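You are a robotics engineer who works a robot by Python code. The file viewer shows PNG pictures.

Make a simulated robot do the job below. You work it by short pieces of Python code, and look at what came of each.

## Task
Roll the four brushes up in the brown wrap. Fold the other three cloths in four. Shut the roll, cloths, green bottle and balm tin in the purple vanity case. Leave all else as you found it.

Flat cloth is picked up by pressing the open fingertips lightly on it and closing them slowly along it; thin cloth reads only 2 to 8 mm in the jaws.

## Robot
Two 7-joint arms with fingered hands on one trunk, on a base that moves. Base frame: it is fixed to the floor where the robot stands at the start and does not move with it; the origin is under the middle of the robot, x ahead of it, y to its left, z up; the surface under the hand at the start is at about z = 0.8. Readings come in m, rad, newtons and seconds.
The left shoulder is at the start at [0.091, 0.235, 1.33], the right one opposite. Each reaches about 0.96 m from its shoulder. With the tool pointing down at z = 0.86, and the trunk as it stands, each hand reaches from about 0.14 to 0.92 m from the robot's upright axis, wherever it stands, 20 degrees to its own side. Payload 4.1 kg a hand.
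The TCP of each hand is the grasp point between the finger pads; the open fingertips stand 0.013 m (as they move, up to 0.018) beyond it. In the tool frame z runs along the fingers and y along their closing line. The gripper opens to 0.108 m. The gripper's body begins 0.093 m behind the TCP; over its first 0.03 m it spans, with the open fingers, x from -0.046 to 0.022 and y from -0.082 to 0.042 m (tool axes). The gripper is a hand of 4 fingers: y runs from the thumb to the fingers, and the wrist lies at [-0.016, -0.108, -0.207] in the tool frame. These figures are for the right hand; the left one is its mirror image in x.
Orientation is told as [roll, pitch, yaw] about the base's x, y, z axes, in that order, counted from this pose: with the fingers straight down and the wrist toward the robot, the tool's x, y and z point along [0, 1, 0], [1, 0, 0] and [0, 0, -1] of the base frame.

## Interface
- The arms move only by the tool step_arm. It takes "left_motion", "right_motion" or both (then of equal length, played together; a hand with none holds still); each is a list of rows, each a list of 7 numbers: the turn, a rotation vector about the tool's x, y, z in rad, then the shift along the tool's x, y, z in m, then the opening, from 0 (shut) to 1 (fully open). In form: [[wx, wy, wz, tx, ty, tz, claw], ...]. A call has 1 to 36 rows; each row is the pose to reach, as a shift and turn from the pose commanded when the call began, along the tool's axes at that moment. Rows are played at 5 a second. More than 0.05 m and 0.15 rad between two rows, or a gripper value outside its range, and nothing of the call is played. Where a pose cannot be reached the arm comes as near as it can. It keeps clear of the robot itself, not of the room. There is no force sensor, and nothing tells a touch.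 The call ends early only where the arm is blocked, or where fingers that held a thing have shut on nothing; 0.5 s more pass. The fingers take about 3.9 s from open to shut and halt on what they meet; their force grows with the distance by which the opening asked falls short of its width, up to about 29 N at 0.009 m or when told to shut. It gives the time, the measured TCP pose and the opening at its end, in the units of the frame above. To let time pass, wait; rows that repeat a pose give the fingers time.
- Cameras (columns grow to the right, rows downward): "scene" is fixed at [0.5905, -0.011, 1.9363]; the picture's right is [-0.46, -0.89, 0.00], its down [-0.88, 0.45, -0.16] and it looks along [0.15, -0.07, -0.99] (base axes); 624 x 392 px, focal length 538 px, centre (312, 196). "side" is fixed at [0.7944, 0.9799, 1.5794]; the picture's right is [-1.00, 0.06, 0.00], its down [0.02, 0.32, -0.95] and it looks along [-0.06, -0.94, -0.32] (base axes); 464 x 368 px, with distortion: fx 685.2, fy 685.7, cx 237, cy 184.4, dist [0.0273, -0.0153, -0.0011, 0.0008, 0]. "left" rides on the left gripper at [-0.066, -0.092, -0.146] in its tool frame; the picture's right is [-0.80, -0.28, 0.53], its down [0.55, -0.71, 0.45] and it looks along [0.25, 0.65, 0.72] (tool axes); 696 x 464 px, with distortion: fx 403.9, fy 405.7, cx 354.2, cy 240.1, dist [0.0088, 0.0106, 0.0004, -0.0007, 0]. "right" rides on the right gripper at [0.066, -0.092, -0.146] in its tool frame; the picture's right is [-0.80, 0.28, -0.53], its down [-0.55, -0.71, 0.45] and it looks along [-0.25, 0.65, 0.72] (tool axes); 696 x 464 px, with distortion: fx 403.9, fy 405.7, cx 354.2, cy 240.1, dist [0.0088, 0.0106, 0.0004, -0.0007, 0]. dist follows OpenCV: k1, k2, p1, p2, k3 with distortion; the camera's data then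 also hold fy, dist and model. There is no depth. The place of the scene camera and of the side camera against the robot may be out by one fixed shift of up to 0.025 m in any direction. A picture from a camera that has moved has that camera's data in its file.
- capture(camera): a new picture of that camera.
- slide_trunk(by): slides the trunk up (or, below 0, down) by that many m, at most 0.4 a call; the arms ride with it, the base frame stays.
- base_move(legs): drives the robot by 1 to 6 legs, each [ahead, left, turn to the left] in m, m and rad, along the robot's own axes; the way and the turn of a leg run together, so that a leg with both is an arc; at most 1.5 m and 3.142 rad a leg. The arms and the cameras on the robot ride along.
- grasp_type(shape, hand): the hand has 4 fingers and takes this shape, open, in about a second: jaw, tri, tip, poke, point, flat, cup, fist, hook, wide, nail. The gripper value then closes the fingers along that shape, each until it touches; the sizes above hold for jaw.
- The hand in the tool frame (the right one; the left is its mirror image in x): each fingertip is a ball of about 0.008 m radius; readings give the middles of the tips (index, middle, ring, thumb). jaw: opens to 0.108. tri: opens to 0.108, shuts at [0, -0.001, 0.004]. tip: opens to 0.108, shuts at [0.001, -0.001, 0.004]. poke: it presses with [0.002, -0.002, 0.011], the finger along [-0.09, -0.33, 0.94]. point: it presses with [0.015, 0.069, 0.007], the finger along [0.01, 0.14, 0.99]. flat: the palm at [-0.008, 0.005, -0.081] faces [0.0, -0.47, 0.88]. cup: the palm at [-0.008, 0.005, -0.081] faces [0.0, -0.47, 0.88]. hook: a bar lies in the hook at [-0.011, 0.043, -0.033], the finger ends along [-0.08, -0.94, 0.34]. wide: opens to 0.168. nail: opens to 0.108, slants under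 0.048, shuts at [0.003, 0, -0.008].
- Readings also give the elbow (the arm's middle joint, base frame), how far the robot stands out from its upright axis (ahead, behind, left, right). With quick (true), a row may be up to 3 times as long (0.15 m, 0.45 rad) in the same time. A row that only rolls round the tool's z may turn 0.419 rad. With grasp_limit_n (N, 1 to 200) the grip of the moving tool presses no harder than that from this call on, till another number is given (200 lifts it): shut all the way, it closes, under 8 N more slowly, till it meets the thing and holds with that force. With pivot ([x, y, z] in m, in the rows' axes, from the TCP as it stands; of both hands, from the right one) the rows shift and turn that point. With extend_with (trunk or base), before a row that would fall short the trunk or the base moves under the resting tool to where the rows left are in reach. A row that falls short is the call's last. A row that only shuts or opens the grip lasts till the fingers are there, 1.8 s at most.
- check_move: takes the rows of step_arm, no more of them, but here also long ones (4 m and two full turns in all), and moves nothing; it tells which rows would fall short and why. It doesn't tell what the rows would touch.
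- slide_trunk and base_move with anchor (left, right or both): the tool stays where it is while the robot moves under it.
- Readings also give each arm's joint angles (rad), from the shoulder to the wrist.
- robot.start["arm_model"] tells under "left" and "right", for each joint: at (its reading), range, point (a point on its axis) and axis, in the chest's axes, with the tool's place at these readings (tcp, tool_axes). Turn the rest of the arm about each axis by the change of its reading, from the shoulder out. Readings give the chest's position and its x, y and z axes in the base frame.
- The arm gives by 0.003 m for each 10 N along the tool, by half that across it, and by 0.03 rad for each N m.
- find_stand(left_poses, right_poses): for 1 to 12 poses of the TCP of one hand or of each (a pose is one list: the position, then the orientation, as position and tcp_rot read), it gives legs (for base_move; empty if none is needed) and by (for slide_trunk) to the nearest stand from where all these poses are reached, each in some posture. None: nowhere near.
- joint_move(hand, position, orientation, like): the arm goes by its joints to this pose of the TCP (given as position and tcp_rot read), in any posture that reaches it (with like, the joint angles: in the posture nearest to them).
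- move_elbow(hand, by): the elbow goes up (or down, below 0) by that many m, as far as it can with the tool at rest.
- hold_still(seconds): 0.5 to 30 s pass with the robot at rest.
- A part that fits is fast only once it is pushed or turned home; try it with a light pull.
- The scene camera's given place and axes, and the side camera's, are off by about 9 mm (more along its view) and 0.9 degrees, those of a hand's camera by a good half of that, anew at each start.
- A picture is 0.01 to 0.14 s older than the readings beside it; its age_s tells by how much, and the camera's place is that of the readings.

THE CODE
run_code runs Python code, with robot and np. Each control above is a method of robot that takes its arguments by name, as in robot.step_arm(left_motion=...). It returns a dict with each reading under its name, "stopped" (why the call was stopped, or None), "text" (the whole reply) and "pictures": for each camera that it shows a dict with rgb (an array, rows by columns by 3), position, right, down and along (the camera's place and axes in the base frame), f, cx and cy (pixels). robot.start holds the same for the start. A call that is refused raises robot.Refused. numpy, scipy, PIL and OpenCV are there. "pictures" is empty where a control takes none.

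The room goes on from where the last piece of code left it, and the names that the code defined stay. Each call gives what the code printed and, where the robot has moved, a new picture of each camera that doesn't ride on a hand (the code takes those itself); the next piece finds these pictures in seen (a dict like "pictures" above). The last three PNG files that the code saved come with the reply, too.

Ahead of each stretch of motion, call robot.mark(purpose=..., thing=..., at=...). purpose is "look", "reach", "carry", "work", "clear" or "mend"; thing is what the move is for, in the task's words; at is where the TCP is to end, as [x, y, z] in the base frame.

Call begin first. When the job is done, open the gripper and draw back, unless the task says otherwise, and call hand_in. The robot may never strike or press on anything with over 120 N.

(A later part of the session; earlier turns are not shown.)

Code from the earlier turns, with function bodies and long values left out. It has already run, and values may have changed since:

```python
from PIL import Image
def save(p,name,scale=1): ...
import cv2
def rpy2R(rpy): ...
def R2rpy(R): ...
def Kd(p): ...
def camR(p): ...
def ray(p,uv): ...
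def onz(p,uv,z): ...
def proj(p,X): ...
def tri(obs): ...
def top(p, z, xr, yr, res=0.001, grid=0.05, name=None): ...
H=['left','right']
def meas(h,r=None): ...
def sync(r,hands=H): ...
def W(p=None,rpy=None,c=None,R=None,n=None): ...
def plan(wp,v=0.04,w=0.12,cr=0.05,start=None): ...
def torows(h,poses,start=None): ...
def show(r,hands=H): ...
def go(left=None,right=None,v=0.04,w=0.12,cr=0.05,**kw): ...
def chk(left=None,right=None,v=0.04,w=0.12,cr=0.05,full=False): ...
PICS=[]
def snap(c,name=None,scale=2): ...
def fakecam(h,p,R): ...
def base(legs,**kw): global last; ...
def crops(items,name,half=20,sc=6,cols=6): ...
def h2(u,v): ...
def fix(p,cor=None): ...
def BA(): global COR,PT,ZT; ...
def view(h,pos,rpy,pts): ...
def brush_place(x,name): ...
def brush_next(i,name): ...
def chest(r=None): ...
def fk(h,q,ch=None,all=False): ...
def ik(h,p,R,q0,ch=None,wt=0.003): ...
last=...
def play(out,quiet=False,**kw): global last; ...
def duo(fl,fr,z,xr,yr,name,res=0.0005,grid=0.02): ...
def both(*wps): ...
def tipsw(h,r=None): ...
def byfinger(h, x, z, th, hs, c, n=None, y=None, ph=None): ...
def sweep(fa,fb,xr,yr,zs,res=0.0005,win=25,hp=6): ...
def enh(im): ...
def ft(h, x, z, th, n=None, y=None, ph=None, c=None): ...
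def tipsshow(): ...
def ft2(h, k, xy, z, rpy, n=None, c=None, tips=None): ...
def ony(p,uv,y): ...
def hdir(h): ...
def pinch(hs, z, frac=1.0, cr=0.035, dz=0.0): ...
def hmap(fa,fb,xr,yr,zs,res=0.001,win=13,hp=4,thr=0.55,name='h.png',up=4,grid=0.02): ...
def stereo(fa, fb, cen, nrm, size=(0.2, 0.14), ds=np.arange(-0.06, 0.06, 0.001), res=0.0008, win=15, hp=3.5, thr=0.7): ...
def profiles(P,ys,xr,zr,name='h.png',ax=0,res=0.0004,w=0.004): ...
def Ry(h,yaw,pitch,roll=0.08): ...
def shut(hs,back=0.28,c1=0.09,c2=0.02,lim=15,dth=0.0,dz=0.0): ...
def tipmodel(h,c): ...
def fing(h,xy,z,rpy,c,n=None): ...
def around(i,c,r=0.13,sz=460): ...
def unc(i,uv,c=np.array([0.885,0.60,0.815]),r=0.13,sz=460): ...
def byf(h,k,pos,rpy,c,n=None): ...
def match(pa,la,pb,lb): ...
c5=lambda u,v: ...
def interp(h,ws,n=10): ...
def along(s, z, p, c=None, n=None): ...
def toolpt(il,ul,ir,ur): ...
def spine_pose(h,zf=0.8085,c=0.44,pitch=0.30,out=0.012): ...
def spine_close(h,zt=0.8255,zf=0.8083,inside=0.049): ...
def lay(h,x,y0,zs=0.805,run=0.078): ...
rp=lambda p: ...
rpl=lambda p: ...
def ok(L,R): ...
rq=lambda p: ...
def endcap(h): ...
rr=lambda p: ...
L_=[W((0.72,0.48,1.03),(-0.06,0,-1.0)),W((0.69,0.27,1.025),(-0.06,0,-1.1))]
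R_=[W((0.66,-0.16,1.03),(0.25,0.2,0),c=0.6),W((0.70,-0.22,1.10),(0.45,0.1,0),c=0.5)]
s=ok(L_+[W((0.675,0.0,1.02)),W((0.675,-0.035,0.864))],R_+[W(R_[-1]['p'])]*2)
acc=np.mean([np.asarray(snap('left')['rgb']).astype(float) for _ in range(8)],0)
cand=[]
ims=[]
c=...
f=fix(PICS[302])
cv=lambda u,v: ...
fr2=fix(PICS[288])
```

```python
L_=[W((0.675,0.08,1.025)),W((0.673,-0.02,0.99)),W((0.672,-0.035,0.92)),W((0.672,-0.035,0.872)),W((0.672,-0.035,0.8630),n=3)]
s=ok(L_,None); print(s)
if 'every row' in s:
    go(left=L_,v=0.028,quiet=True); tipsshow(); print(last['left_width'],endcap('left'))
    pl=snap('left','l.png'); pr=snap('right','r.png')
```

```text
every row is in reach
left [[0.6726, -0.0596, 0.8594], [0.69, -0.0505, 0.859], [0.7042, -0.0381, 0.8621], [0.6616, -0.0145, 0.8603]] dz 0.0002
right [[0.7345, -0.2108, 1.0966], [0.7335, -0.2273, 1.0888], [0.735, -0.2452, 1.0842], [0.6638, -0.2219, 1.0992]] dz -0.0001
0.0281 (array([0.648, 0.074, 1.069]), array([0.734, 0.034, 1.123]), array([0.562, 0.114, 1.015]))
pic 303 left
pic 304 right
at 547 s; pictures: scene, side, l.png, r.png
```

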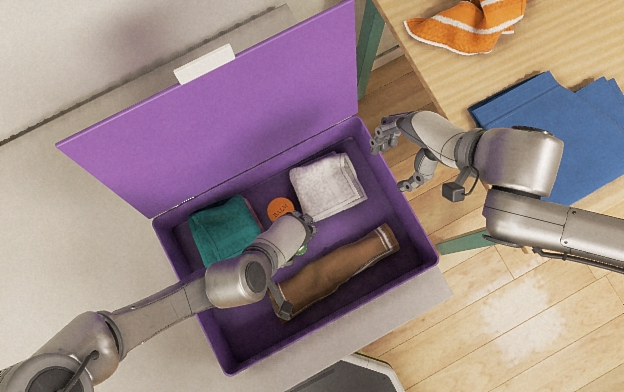

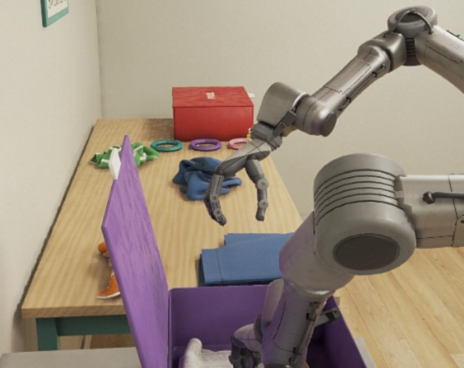

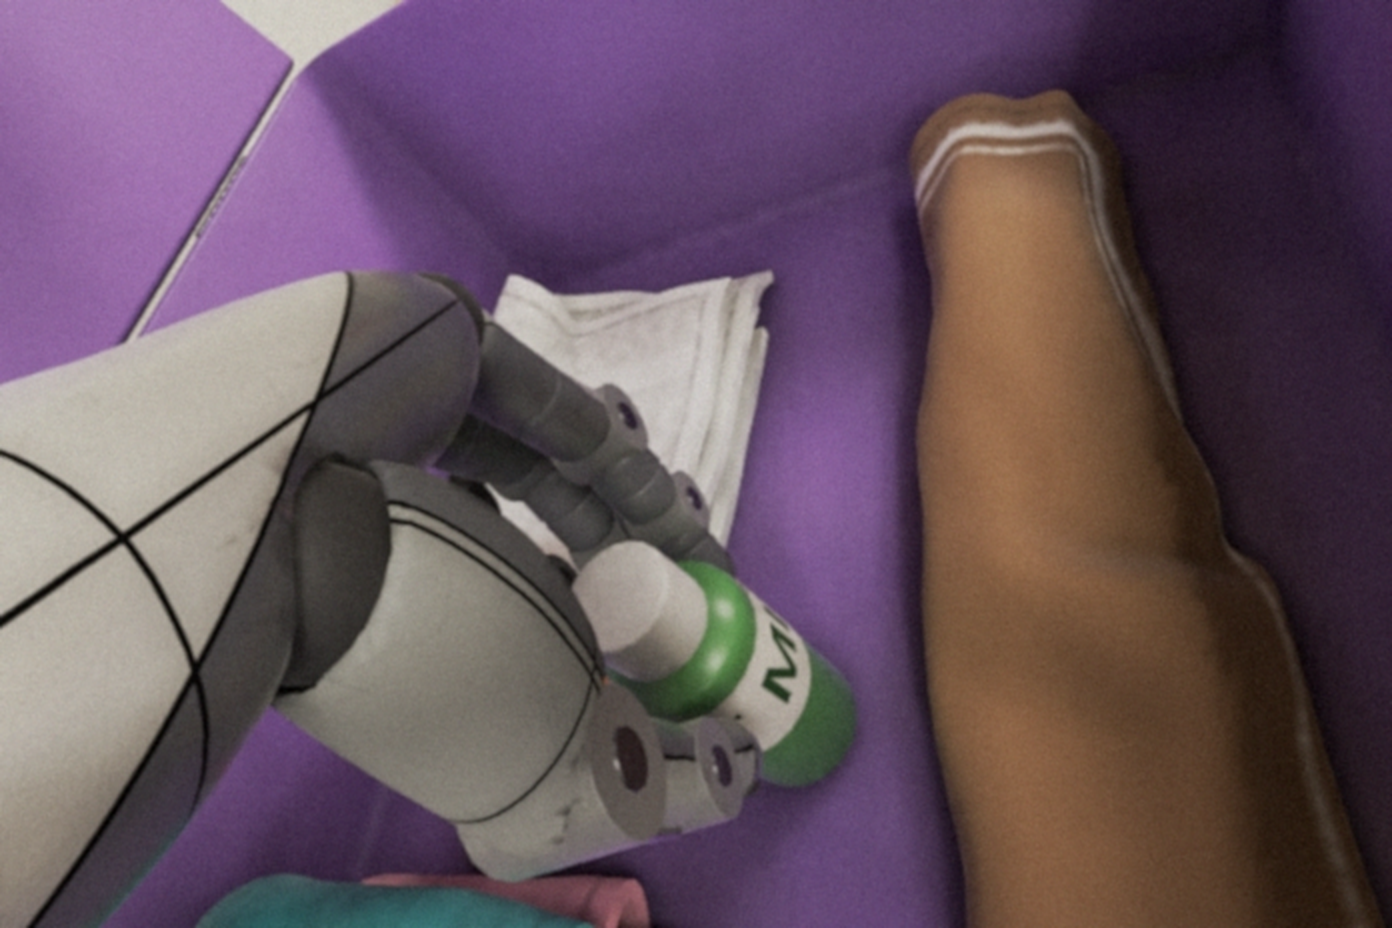

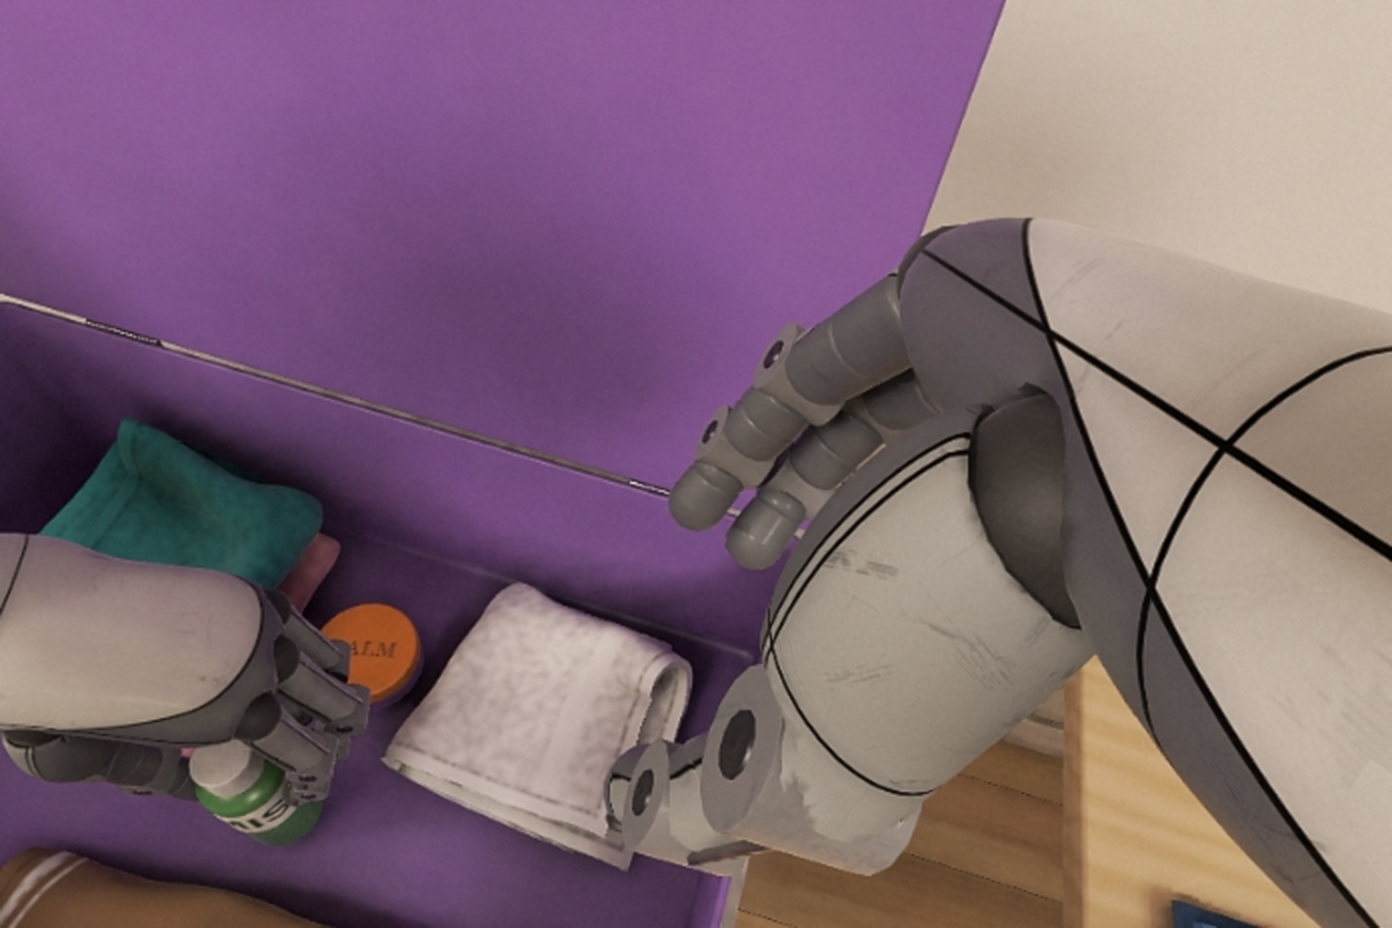

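```python
a=snap('scene','s.png'); b=snap('side','d.png'); c=snap('right','r.png',scale=1)
tipsshow()
```

```text
pic 305 scene
pic 306 side
pic 307 right
left [[0.6726, -0.0596, 0.8594], [0.69, -0.0505, 0.859], [0.7042, -0.0381, 0.8621], [0.6616, -0.0145, 0.8603]] dz 0.0002
right [[0.7345, -0.2108, 1.0966], [0.7335, -0.2273, 1.0888], [0.735, -0.2452, 1.0842], [0.6638, -0.2219, 1.0992]] dz -0.0001
at 547 s; pictures: s.png, d.png, r.png
```

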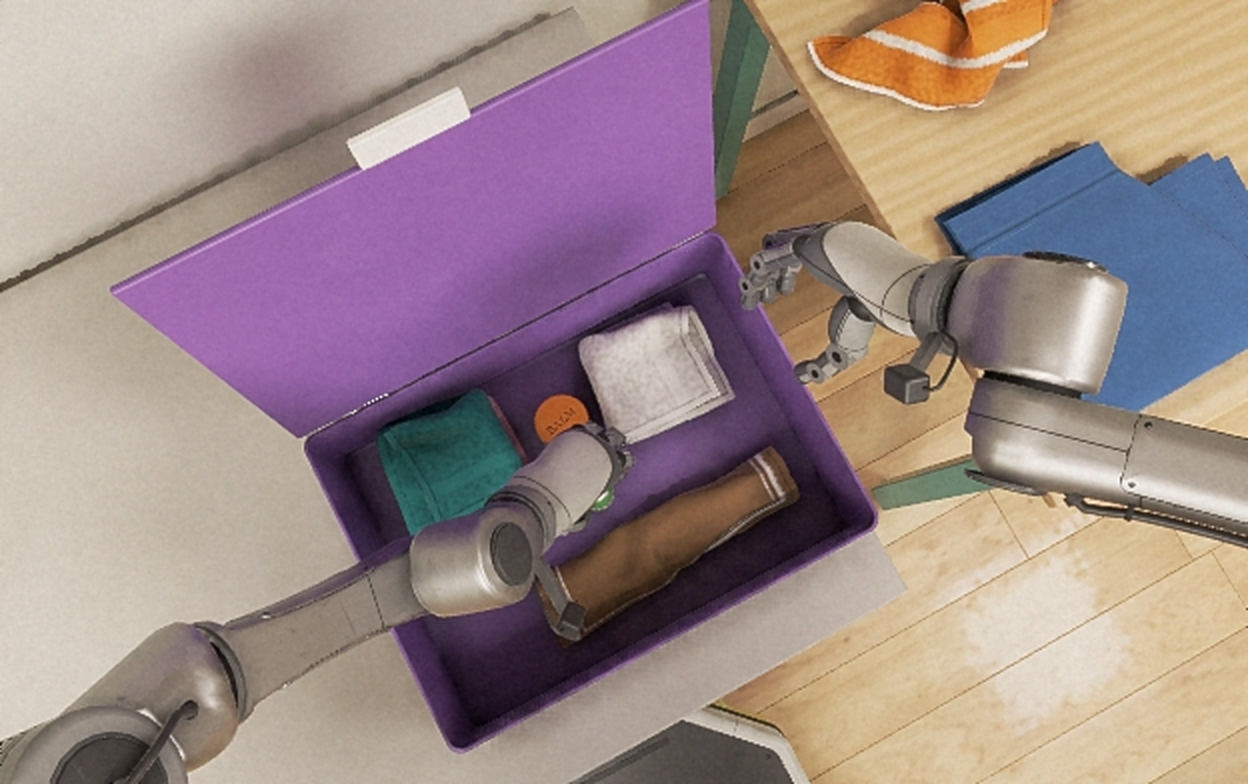

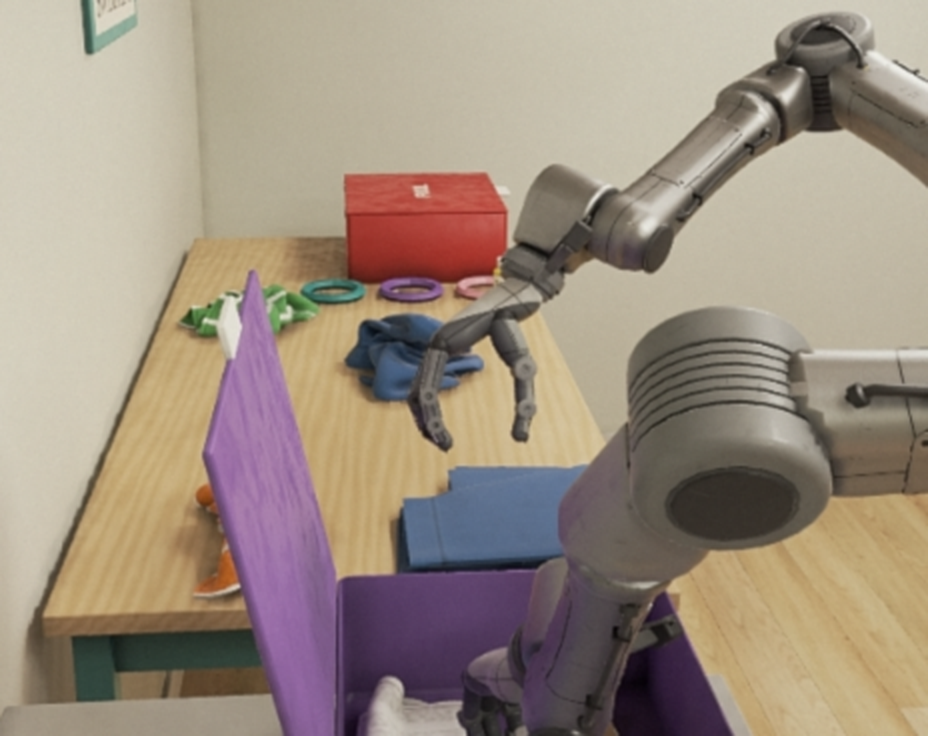

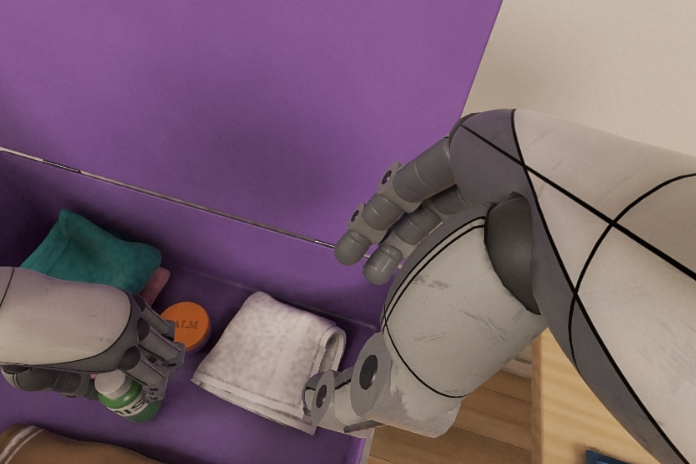

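```python
robot.mark(purpose='carry',thing='green bottle',at=[0.672,-0.035,0.8615])
r=go(left=[W([0.672,-0.035,0.8615],n=1)])
tipsshow()
c=snap('right','r.png',scale=2); c=snap('left','l.png',scale=2)
```

```text
left p [ 0.6715 -0.036   0.8615] rpy [-0.058, 0.0, -1.1] w 0.0285 | err [-0.0005 -0.001   0.    ] 0.002 elbow [0.606, 0.309, 1.31] q [1.609, 0.19, -2.276, 1.457, -0.134, -0.18, 2.215]
t 547.8 stopped None base [0.1421, 0.1306, 0.015] chest [0.1434, 0.128, 1.3127]
left [[0.6723, -0.0603, 0.8577], [0.6897, -0.0512, 0.8573], [0.7039, -0.0388, 0.8604], [0.6613, -0.0152, 0.8586]] dz 0.0
right [[0.7344, -0.2109, 1.0966], [0.7334, -0.2274, 1.0888], [0.7349, -0.2453, 1.0842], [0.6637, -0.222, 1.0992]] dz -0.0001
pic 308 right
pic 309 left
at 548 s; pictures: scene, side, r.png, l.png
```

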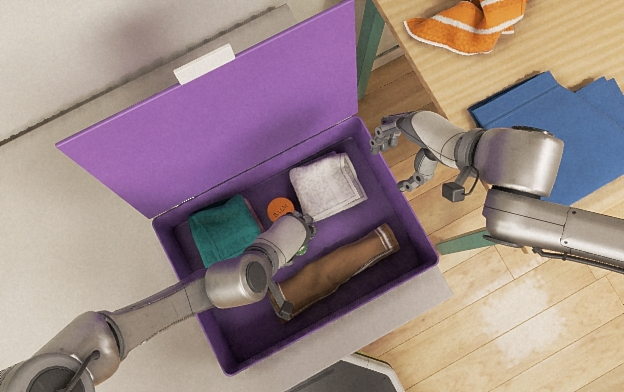

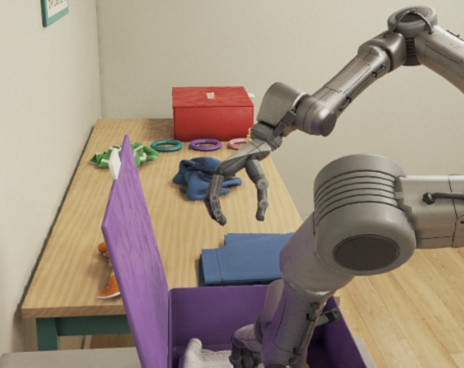

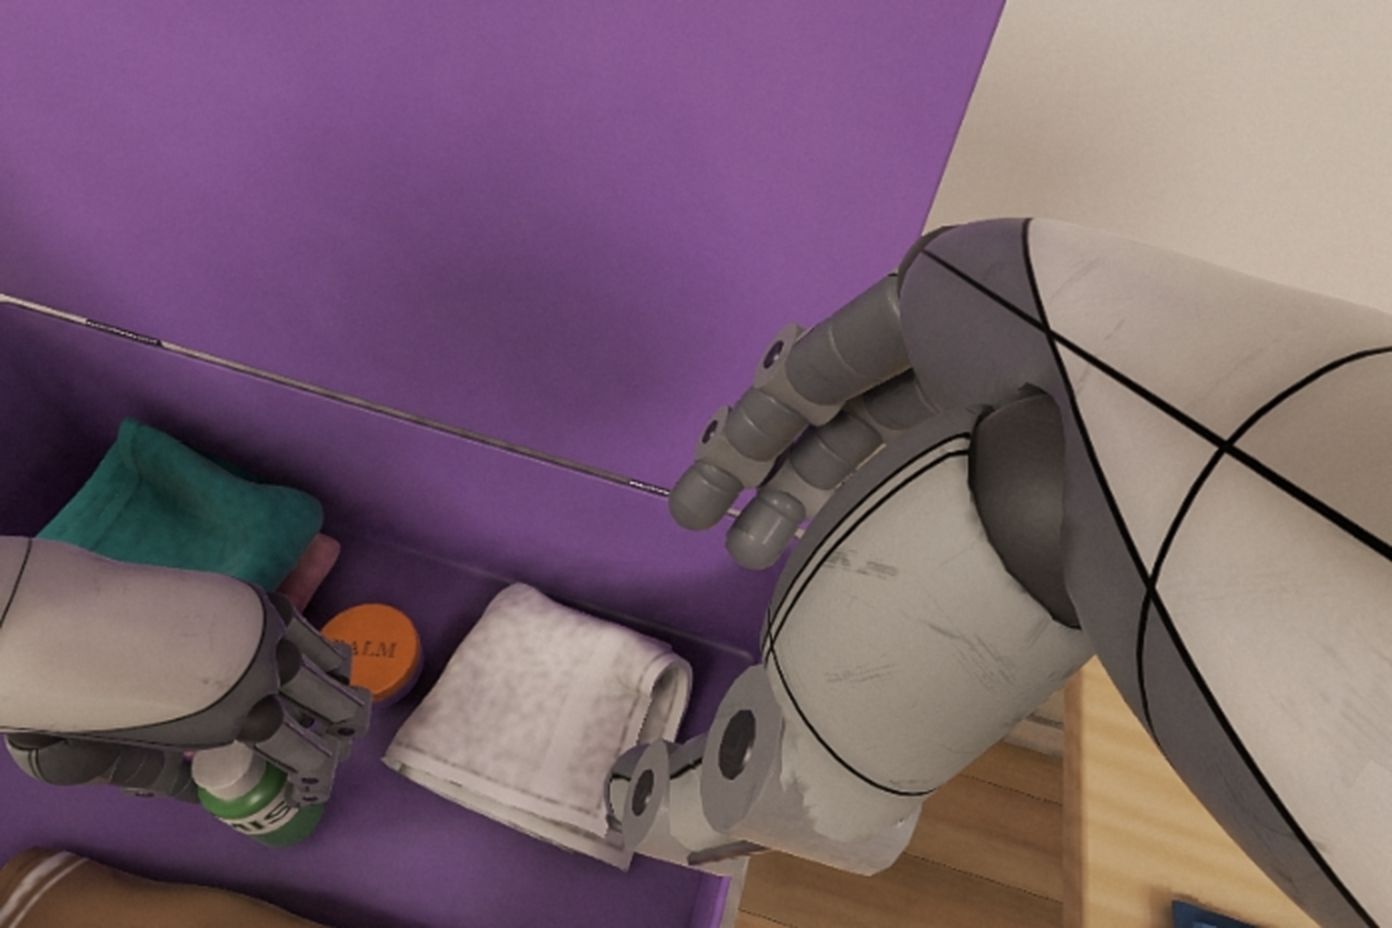

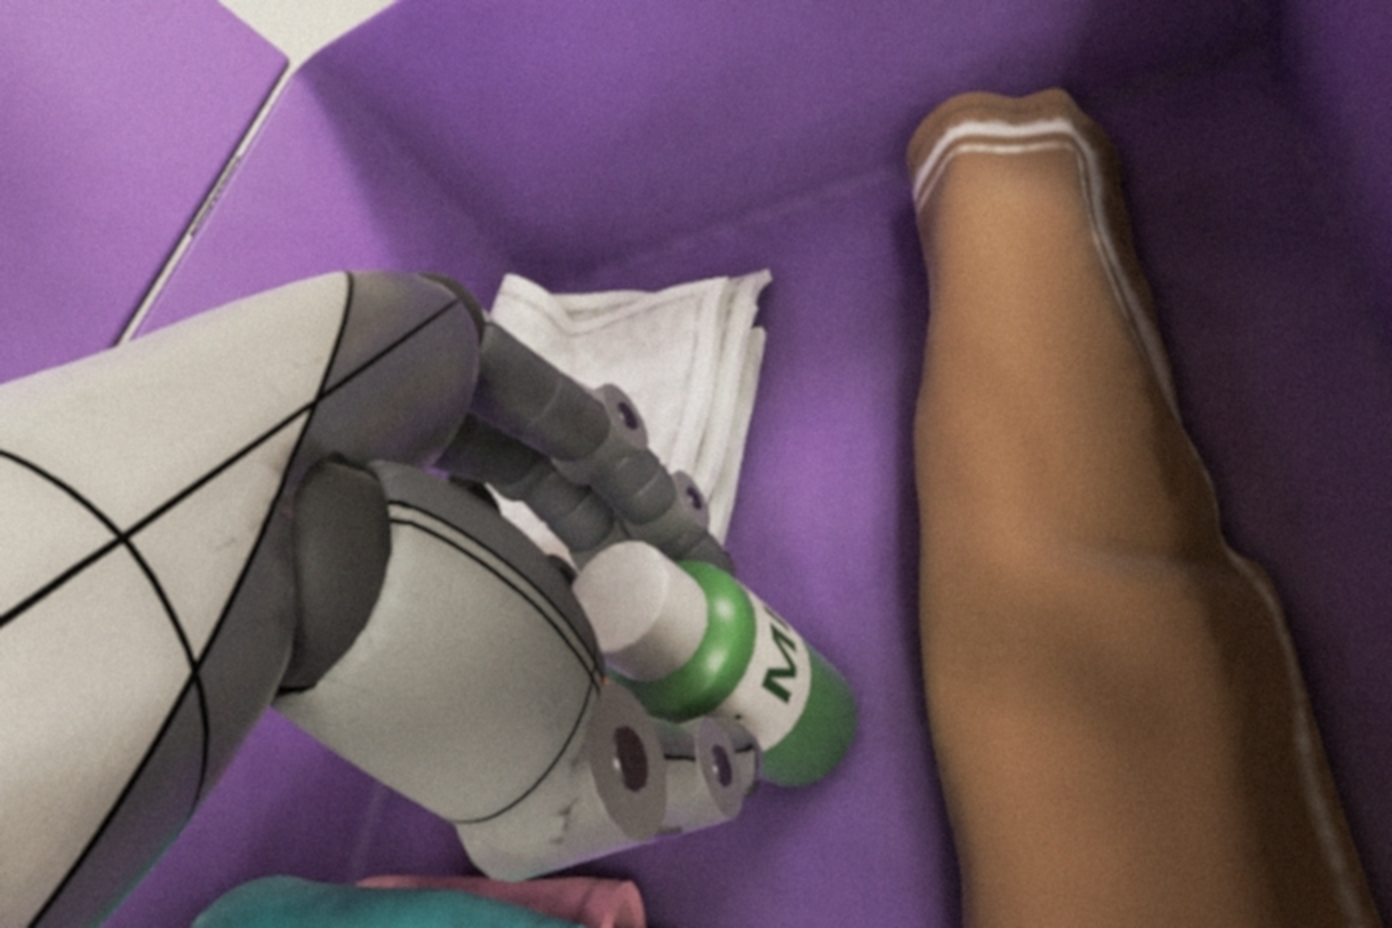

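```python
for i in range(296,310): print(i,PICS[i]['cam'],np.round(PICS[i]['tcp'][0],4) if 'tcp' in PICS[i] else '')
from PIL import Image
L=[i for i in range(290,310) if PICS[i]['cam']=='left'][-3:]
print(L)
ims=[np.array(Image.fromarray(PICS[i]['rgb'][250:410,270:450]).resize((540,480),Image.BICUBIC)) for i in L]
Image.fromarray(np.hstack(ims)).save('a.png')
Rr=[i for i in range(290,310) if PICS[i]['cam']=='right'][-3:]
print(Rr)
ims=[np.array(Image.fromarray(PICS[i]['rgb'][350:440,80:180]).resize((600,540),Image.BICUBIC)) for i in Rr]
Image.fromarray(np.hstack(ims)).save('b.png')
```

```text
296 left [0.6897 0.2701 1.0249]
297 left [0.6897 0.2701 1.0249]
298 left [0.6897 0.2701 1.0249]
299 left [0.6897 0.2701 1.0249]
300 left [0.6897 0.2701 1.0249]
301 left [0.6897 0.2701 1.0249]
302 left [0.6897 0.2701 1.0249]
303 left [ 0.6718 -0.0353  0.8632]
304 right [ 0.6996 -0.2203  1.0999]
305 scene 
306 side 
307 right [ 0.6996 -0.2203  1.0999]
308 right [ 0.6995 -0.2204  1.0999]
309 left [ 0.6715 -0.036   0.8615]
[302, 303, 309]
[304, 307, 308]
at 548 s; pictures: a.png, b.png
```

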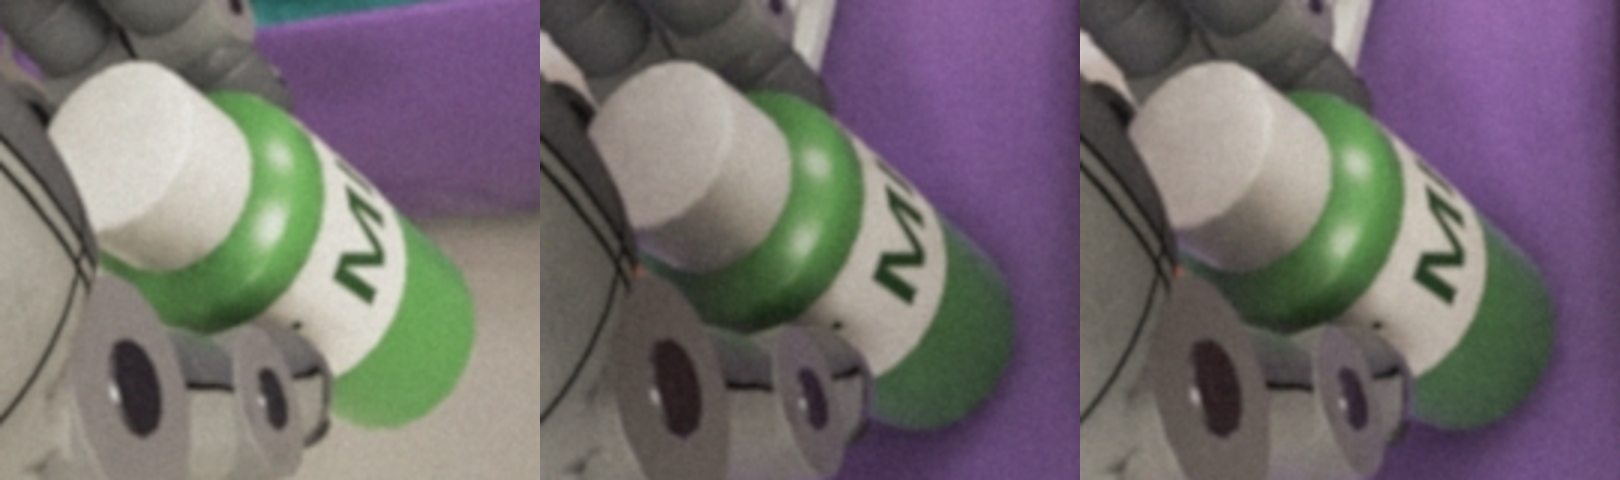

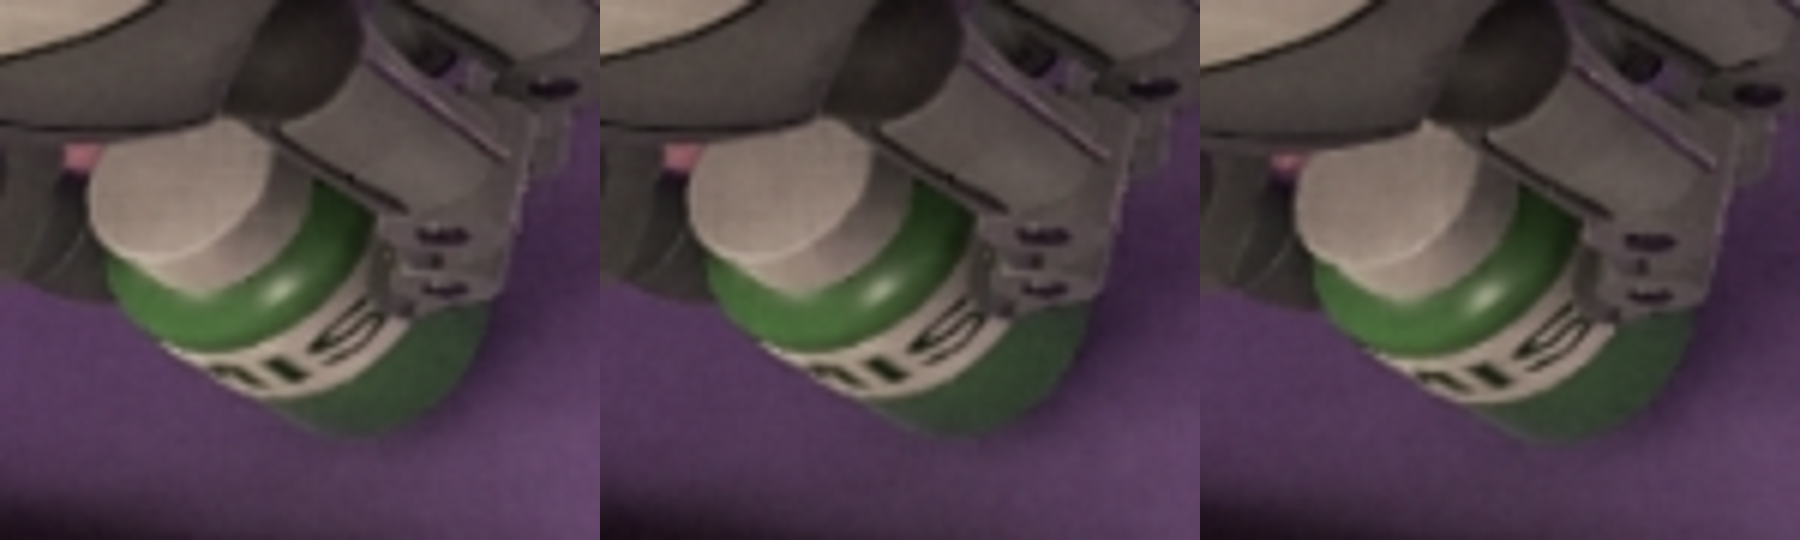

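```python
robot.mark(purpose='carry',thing='green bottle',at=[0.672,-0.036,0.860])
r=go(left=[W([0.672,-0.036,0.860],n=1)])
tipsshow()
robot.mark(purpose='clear',thing='green bottle',at=[0.672,-0.036,0.860])
r=go(left=[W(c=0.55)],cr=0.06)
tipsshow()
c=snap('right','r.png',scale=2); c=snap('left','l.png',scale=2)
```

```text
left p [ 0.6719 -0.0365  0.8611] rpy [-0.058, 0.0, -1.1] w 0.0285 | err [-0.0001 -0.0005  0.0011] 0.002 elbow [0.606, 0.309, 1.309] q [1.609, 0.188, -2.274, 1.454, -0.133, -0.176, 2.213]
t 548.4 stopped None base [0.1421, 0.1306, 0.015] chest [0.143, 0.1282, 1.3128]
left [[0.6727, -0.0608, 0.8573], [0.6901, -0.0517, 0.8569], [0.7043, -0.0393, 0.86], [0.6617, -0.0157, 0.8582]] dz 0.0011
right [[0.7342, -0.2107, 1.0968], [0.7332, -0.2272, 1.089], [0.7347, -0.2451, 1.0844], [0.6635, -0.2218, 1.0994]] dz 0.0001
left p [ 0.672  -0.0368  0.8601] rpy [-0.058, 0.0, -1.1] w 0.0581 | err [ 0.     -0.0008  0.0001] 0.002 elbow [0.606, 0.308, 1.308] q [1.607, 0.187, -2.274, 1.452, -0.133, -0.176, 2.213]
t 551.3 stopped None base [0.1421, 0.1306, 0.015] chest [0.1434, 0.128, 1.3127]
left [[0.6818, -0.0737, 0.8555], [0.6981, -0.0656, 0.8557], [0.7128, -0.0569, 0.8579], [0.6593, -0.0016, 0.8579]] dz 0.0001
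right [[0.7344, -0.2109, 1.0966], [0.7334, -0.2274, 1.0888], [0.7349, -0.2453, 1.0842], [0.6637, -0.222, 1.0992]] dz -0.0001
pic 310 right
pic 311 left
at 551 s; pictures: scene, side, r.png, l.png
```

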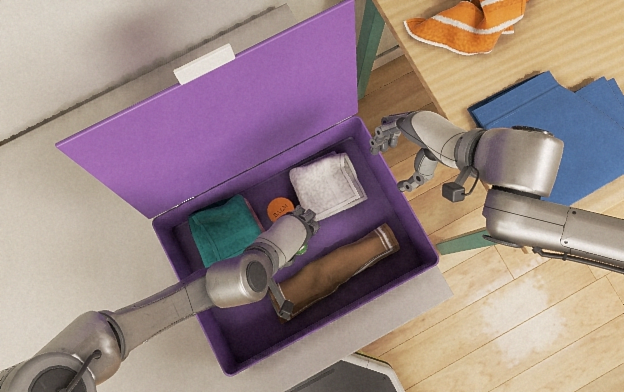

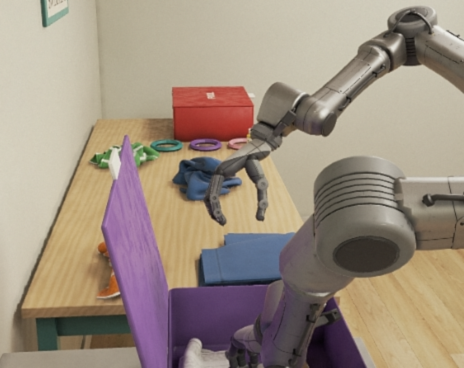

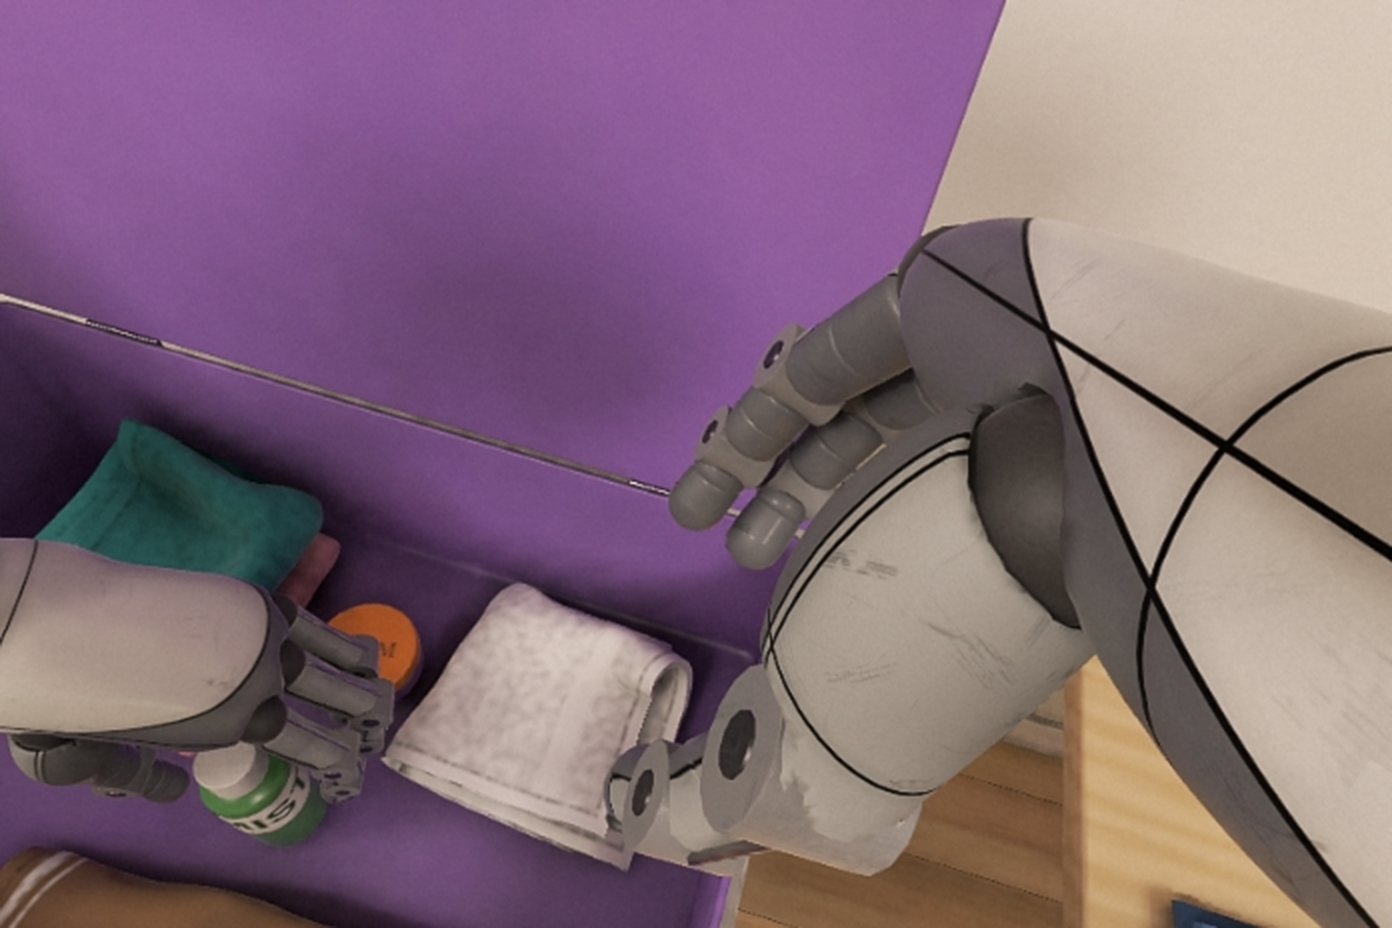

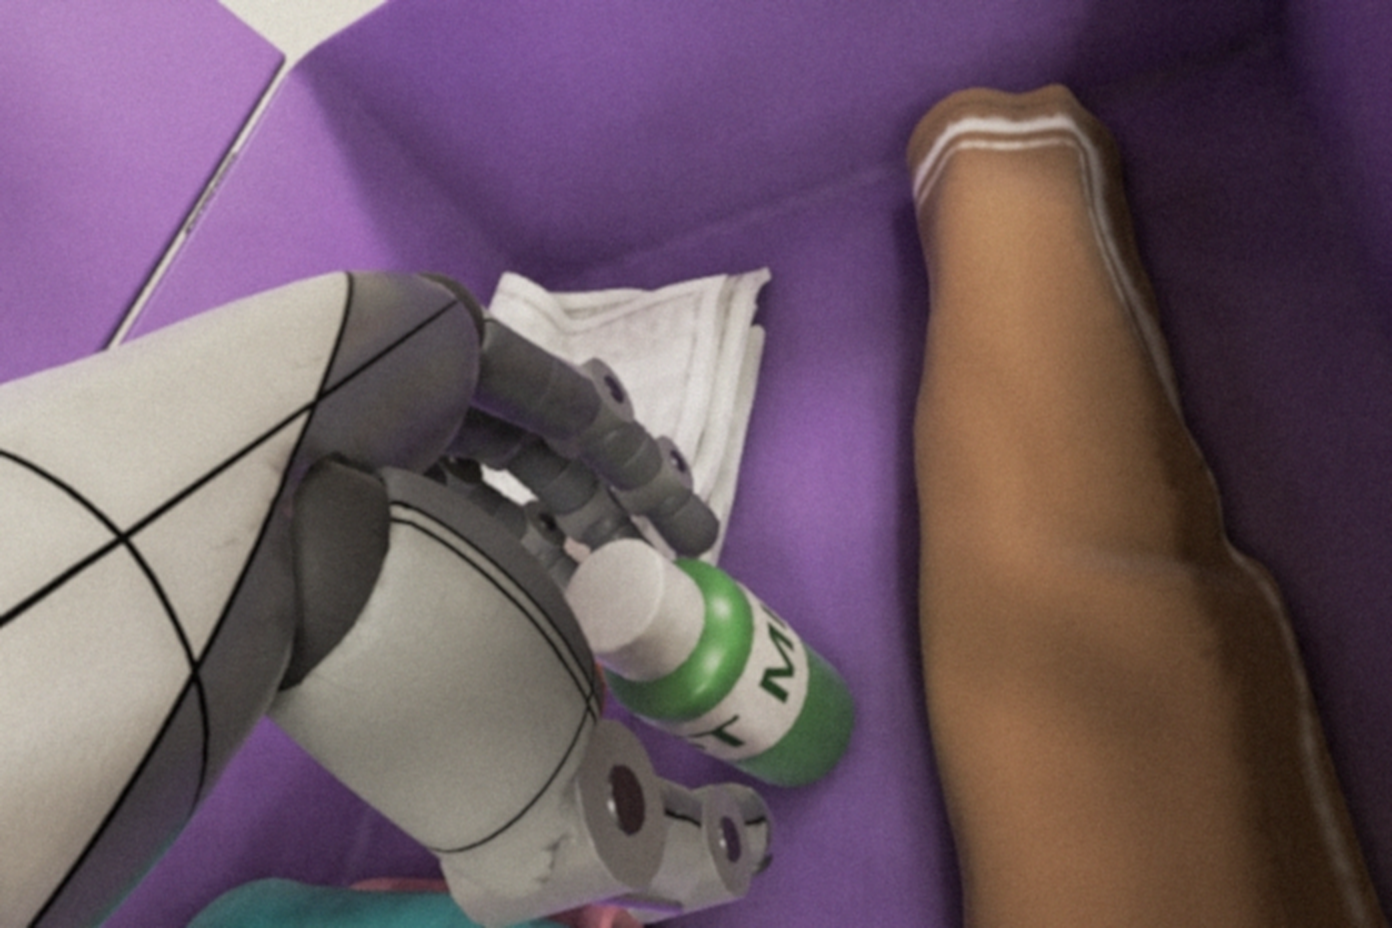

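```python
ps=snap('scene'); pd=snap('side')
Image.fromarray(ps['rgb'][20:110,150:260]).resize((1100,900),Image.BICUBIC).save('a.png')
Image.fromarray(pd['rgb'][125:245,90:160]).resize((630,1080),Image.BICUBIC).save('b.png')
```

```text
pic 312 scene
pic 313 side
at 551 s; pictures: a.png, b.png
```

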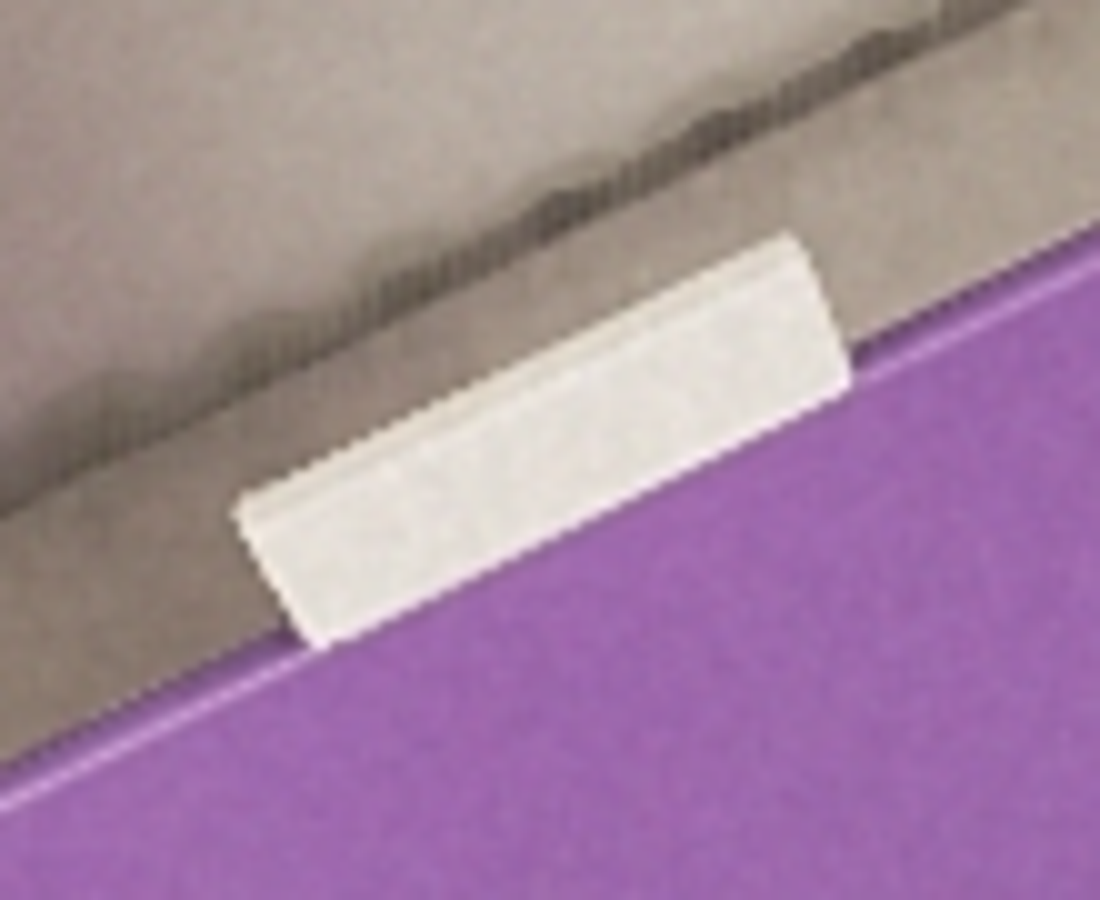

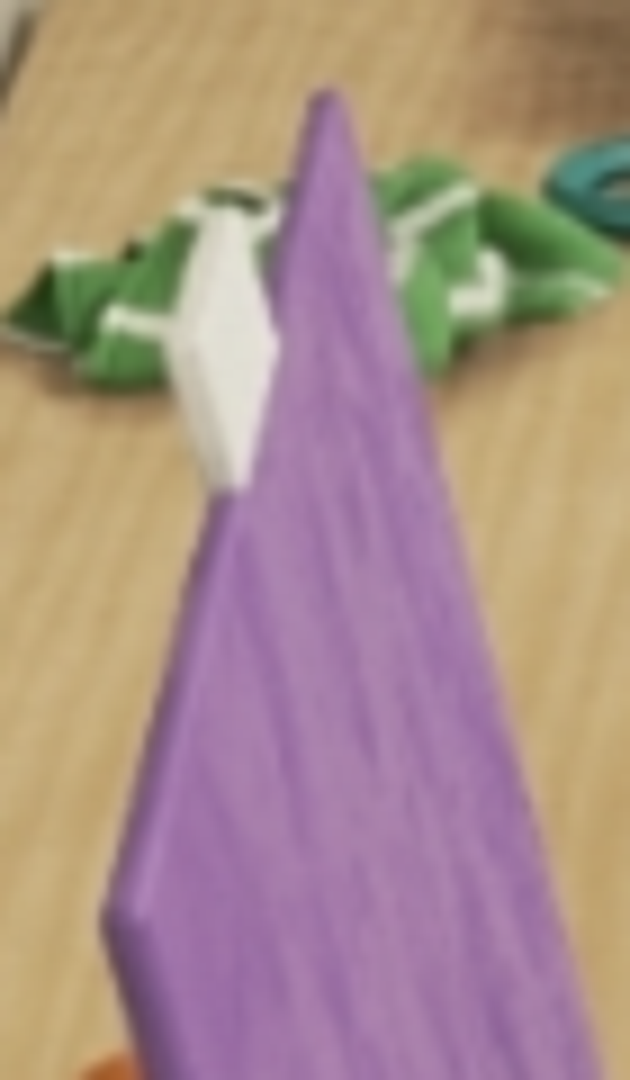

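```python
S=fix(ps); D=fix(pd)
sp=lambda u,v:(150+u/10-0.5,20+v/10-0.5)
dp=lambda u,v:(90+u/9-0.5,125+v/9-0.5)
for n,a,b in [('tab top left (inner)',sp(248,530),dp(190,348)),('tab top right inner',sp(800,255),dp(238,210)),('tab base left',sp(320,650),dp(245,490)),('tab base right',sp(853,380),dp(280,350)),
              ('lid top left',(56.0,145.5),dp(140,912)),]:
    X,e=tri([(S,a),(D,b)]); print(n,X.round(4),np.round(e,4))
print(onz(S,(354,0),1.252), ony(D,dp(335,92),-0.25))
print(last['right_elbow'],last['right_joints'] if 'right_joints' in last else [k for k in last])
print(endcap('right'),endcap('left'))
```

```text
tab top left (inner) [0.9064 0.0106 1.2789] [0.0005 0.0005]
tab top right inner [ 0.9072 -0.0679  1.2804] [0.0013 0.0013]
tab base left [0.8989 0.0104 1.2544] [0.0005 0.0005]
tab base right [ 0.9011 -0.0683  1.2545] [0.001 0.001]
lid top left [0.8959 0.1896 1.2532] [0.001 0.001]
[ 0.9059 -0.2485  1.252 ] [ 0.9061 -0.25    1.2534]
[0.315, -0.469, 1.406] ['stopped', 'text', 'time', 'left_position', 'left_tcp_rot', 'left_width', 'left_shape', 'left_fingertips', 'left_joint angles', 'left_elbow', 'right_position', 'right_tcp_rot', 'right_width', 'right_shape', 'right_fingertips', 'right_joint angles', 'right_elbow', "left joints allow a turn about the tool's z of", 'trunk travel left (down, up)', 'robot x, y, heading', 'stands out', 'chest position', 'chest axes', 'pictures']
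(array([ 0.61 , -0.325,  1.289]), array([ 0.568, -0.226,  1.305]), array([ 0.652, -0.425,  1.273])) (array([0.648, 0.072, 1.066]), array([0.734, 0.033, 1.119]), array([0.562, 0.112, 1.012]))
at 551 s; pictures: none, as the robot has not moved
```

```python
HG=np.array([0.836,-0.029,0.942]); TH0=np.arctan2(1.2797-0.942,-(0.9068-0.836)); print(np.degrees(TH0))
def er(t): return np.array([-np.cos(t),0,np.sin(t)])
def nn(t): return np.array([np.sin(t),0,np.cos(t)])
def cage(t,roll=0.6,p0=0.0,p1=-1.0,slack=0.005,rt=0.333,c=None,off=0.0,ret=False):
    p=p1+(p0-p1)*t/TH0; R=rpy2R([roll,p,0])
    def gap(c):
        T=tipmodel('right',c)@R.T; d=T@nn(t); return d[:3].min()-d[3]-0.016-0.006
    cc=c
    if cc is None:
        cs=np.linspace(0,1,201); cc=cs[np.argmin([abs(gap(x)-slack) for x in cs])]
    g=gap(cc)
    T=tipmodel('right',cc)@R.T
    th=HG+rt*er(t)-(0.008+g/2-off)*nn(t)
    P=th-T[3]; P[1]=HG[1]-T[:,1].mean()
    if ret: return P,[roll,p,0],cc,g,[( (P+x-HG)@er(t),(P+x-HG)@nn(t),(P+x)[1]) for x in T]
    return W(P,[roll,p,0],cc)
for t in np.linspace(TH0,0,7):
    P,o,cc,g,tp=cage(t,ret=True); print(round(np.degrees(t)),P.round(3),np.round(o,2),round(cc,3),round(g,4),np.round(tp,3).tolist())
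print(last['right_joint angles'],last['stands out'])
w0=cage(TH0,c=0.45)
appr=[W([0.76,-0.15,1.27],[0.55,0.05,0],0.45),W([0.84,-0.08,1.325],[0.6,0,0]),W(w0['p']+[0.008,-0.02,0.045],[0.6,0,0]),w0]
arc=[cage(t) for t in np.linspace(TH0,0,16)]
print(ok(None,appr)); print(ok(None,appr+arc))
Lw=[W([0.672,-0.036,0.93]),W([0.668,0.03,1.00]),W([0.66,0.25,1.03]),W([0.64,0.42,1.03],[-0.06,0,-0.9])]
print(ok(Lw,None))
```

```text
101.84076546696647
102 [ 0.908 -0.025  1.272] [0.6 0.  0. ] 0.115 0.005 [[0.343, 0.016, -0.015], [0.333, 0.019, -0.031], [0.326, 0.02, -0.047], [0.333, -0.01, -0.023]]
85 [ 0.809 -0.025  1.277] [ 0.6  -0.17  0.  ] 0.105 0.005 [[0.339, 0.016, -0.015], [0.329, 0.017, -0.031], [0.322, 0.018, -0.047], [0.333, -0.01, -0.023]]
68 [ 0.713 -0.025  1.253] [ 0.6  -0.33  0.  ] 0.11 0.0051 [[0.336, 0.017, -0.015], [0.325, 0.017, -0.031], [0.318, 0.017, -0.047], [0.333, -0.011, -0.023]]
51 [ 0.63  -0.025  1.203] [ 0.6 -0.5  0. ] 0.13 0.0051 [[0.332, 0.02, -0.015], [0.321, 0.018, -0.031], [0.314, 0.017, -0.047], [0.333, -0.011, -0.023]]
34 [ 0.565 -0.025  1.131] [ 0.6  -0.67  0.  ] 0.155 0.0051 [[0.327, 0.022, -0.015], [0.317, 0.019, -0.03], [0.31, 0.017, -0.047], [0.333, -0.011, -0.023]]
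17 [ 0.525 -0.025  1.044] [ 0.6  -0.83  0.  ] 0.185 0.0049 [[0.322, 0.024, -0.015], [0.312, 0.02, -0.03], [0.306, 0.016, -0.047], [0.333, -0.01, -0.023]]
0 [ 0.511 -0.025  0.95 ] [ 0.6 -1.   0. ] 0.225 0.0049 [[0.315, 0.026, -0.015], [0.306, 0.02, -0.03], [0.3, 0.016, -0.047], [0.333, -0.01, -0.024]]
[1.138, 1.731, -1.426, 2.231, 1.325, -0.504, 1.108] [0.63, 0.29, 0.31, 0.69]
every row is in reach
right hand would fall short: row 26, 27, 28, 29, 30, 31 (row 26: joint 3, 4 at its end (1 is at the shoulder); short by 0.021 m and 0.035 rad; another posture of the arm 
every row is in reach
at 551 s; pictures: scene, side
```

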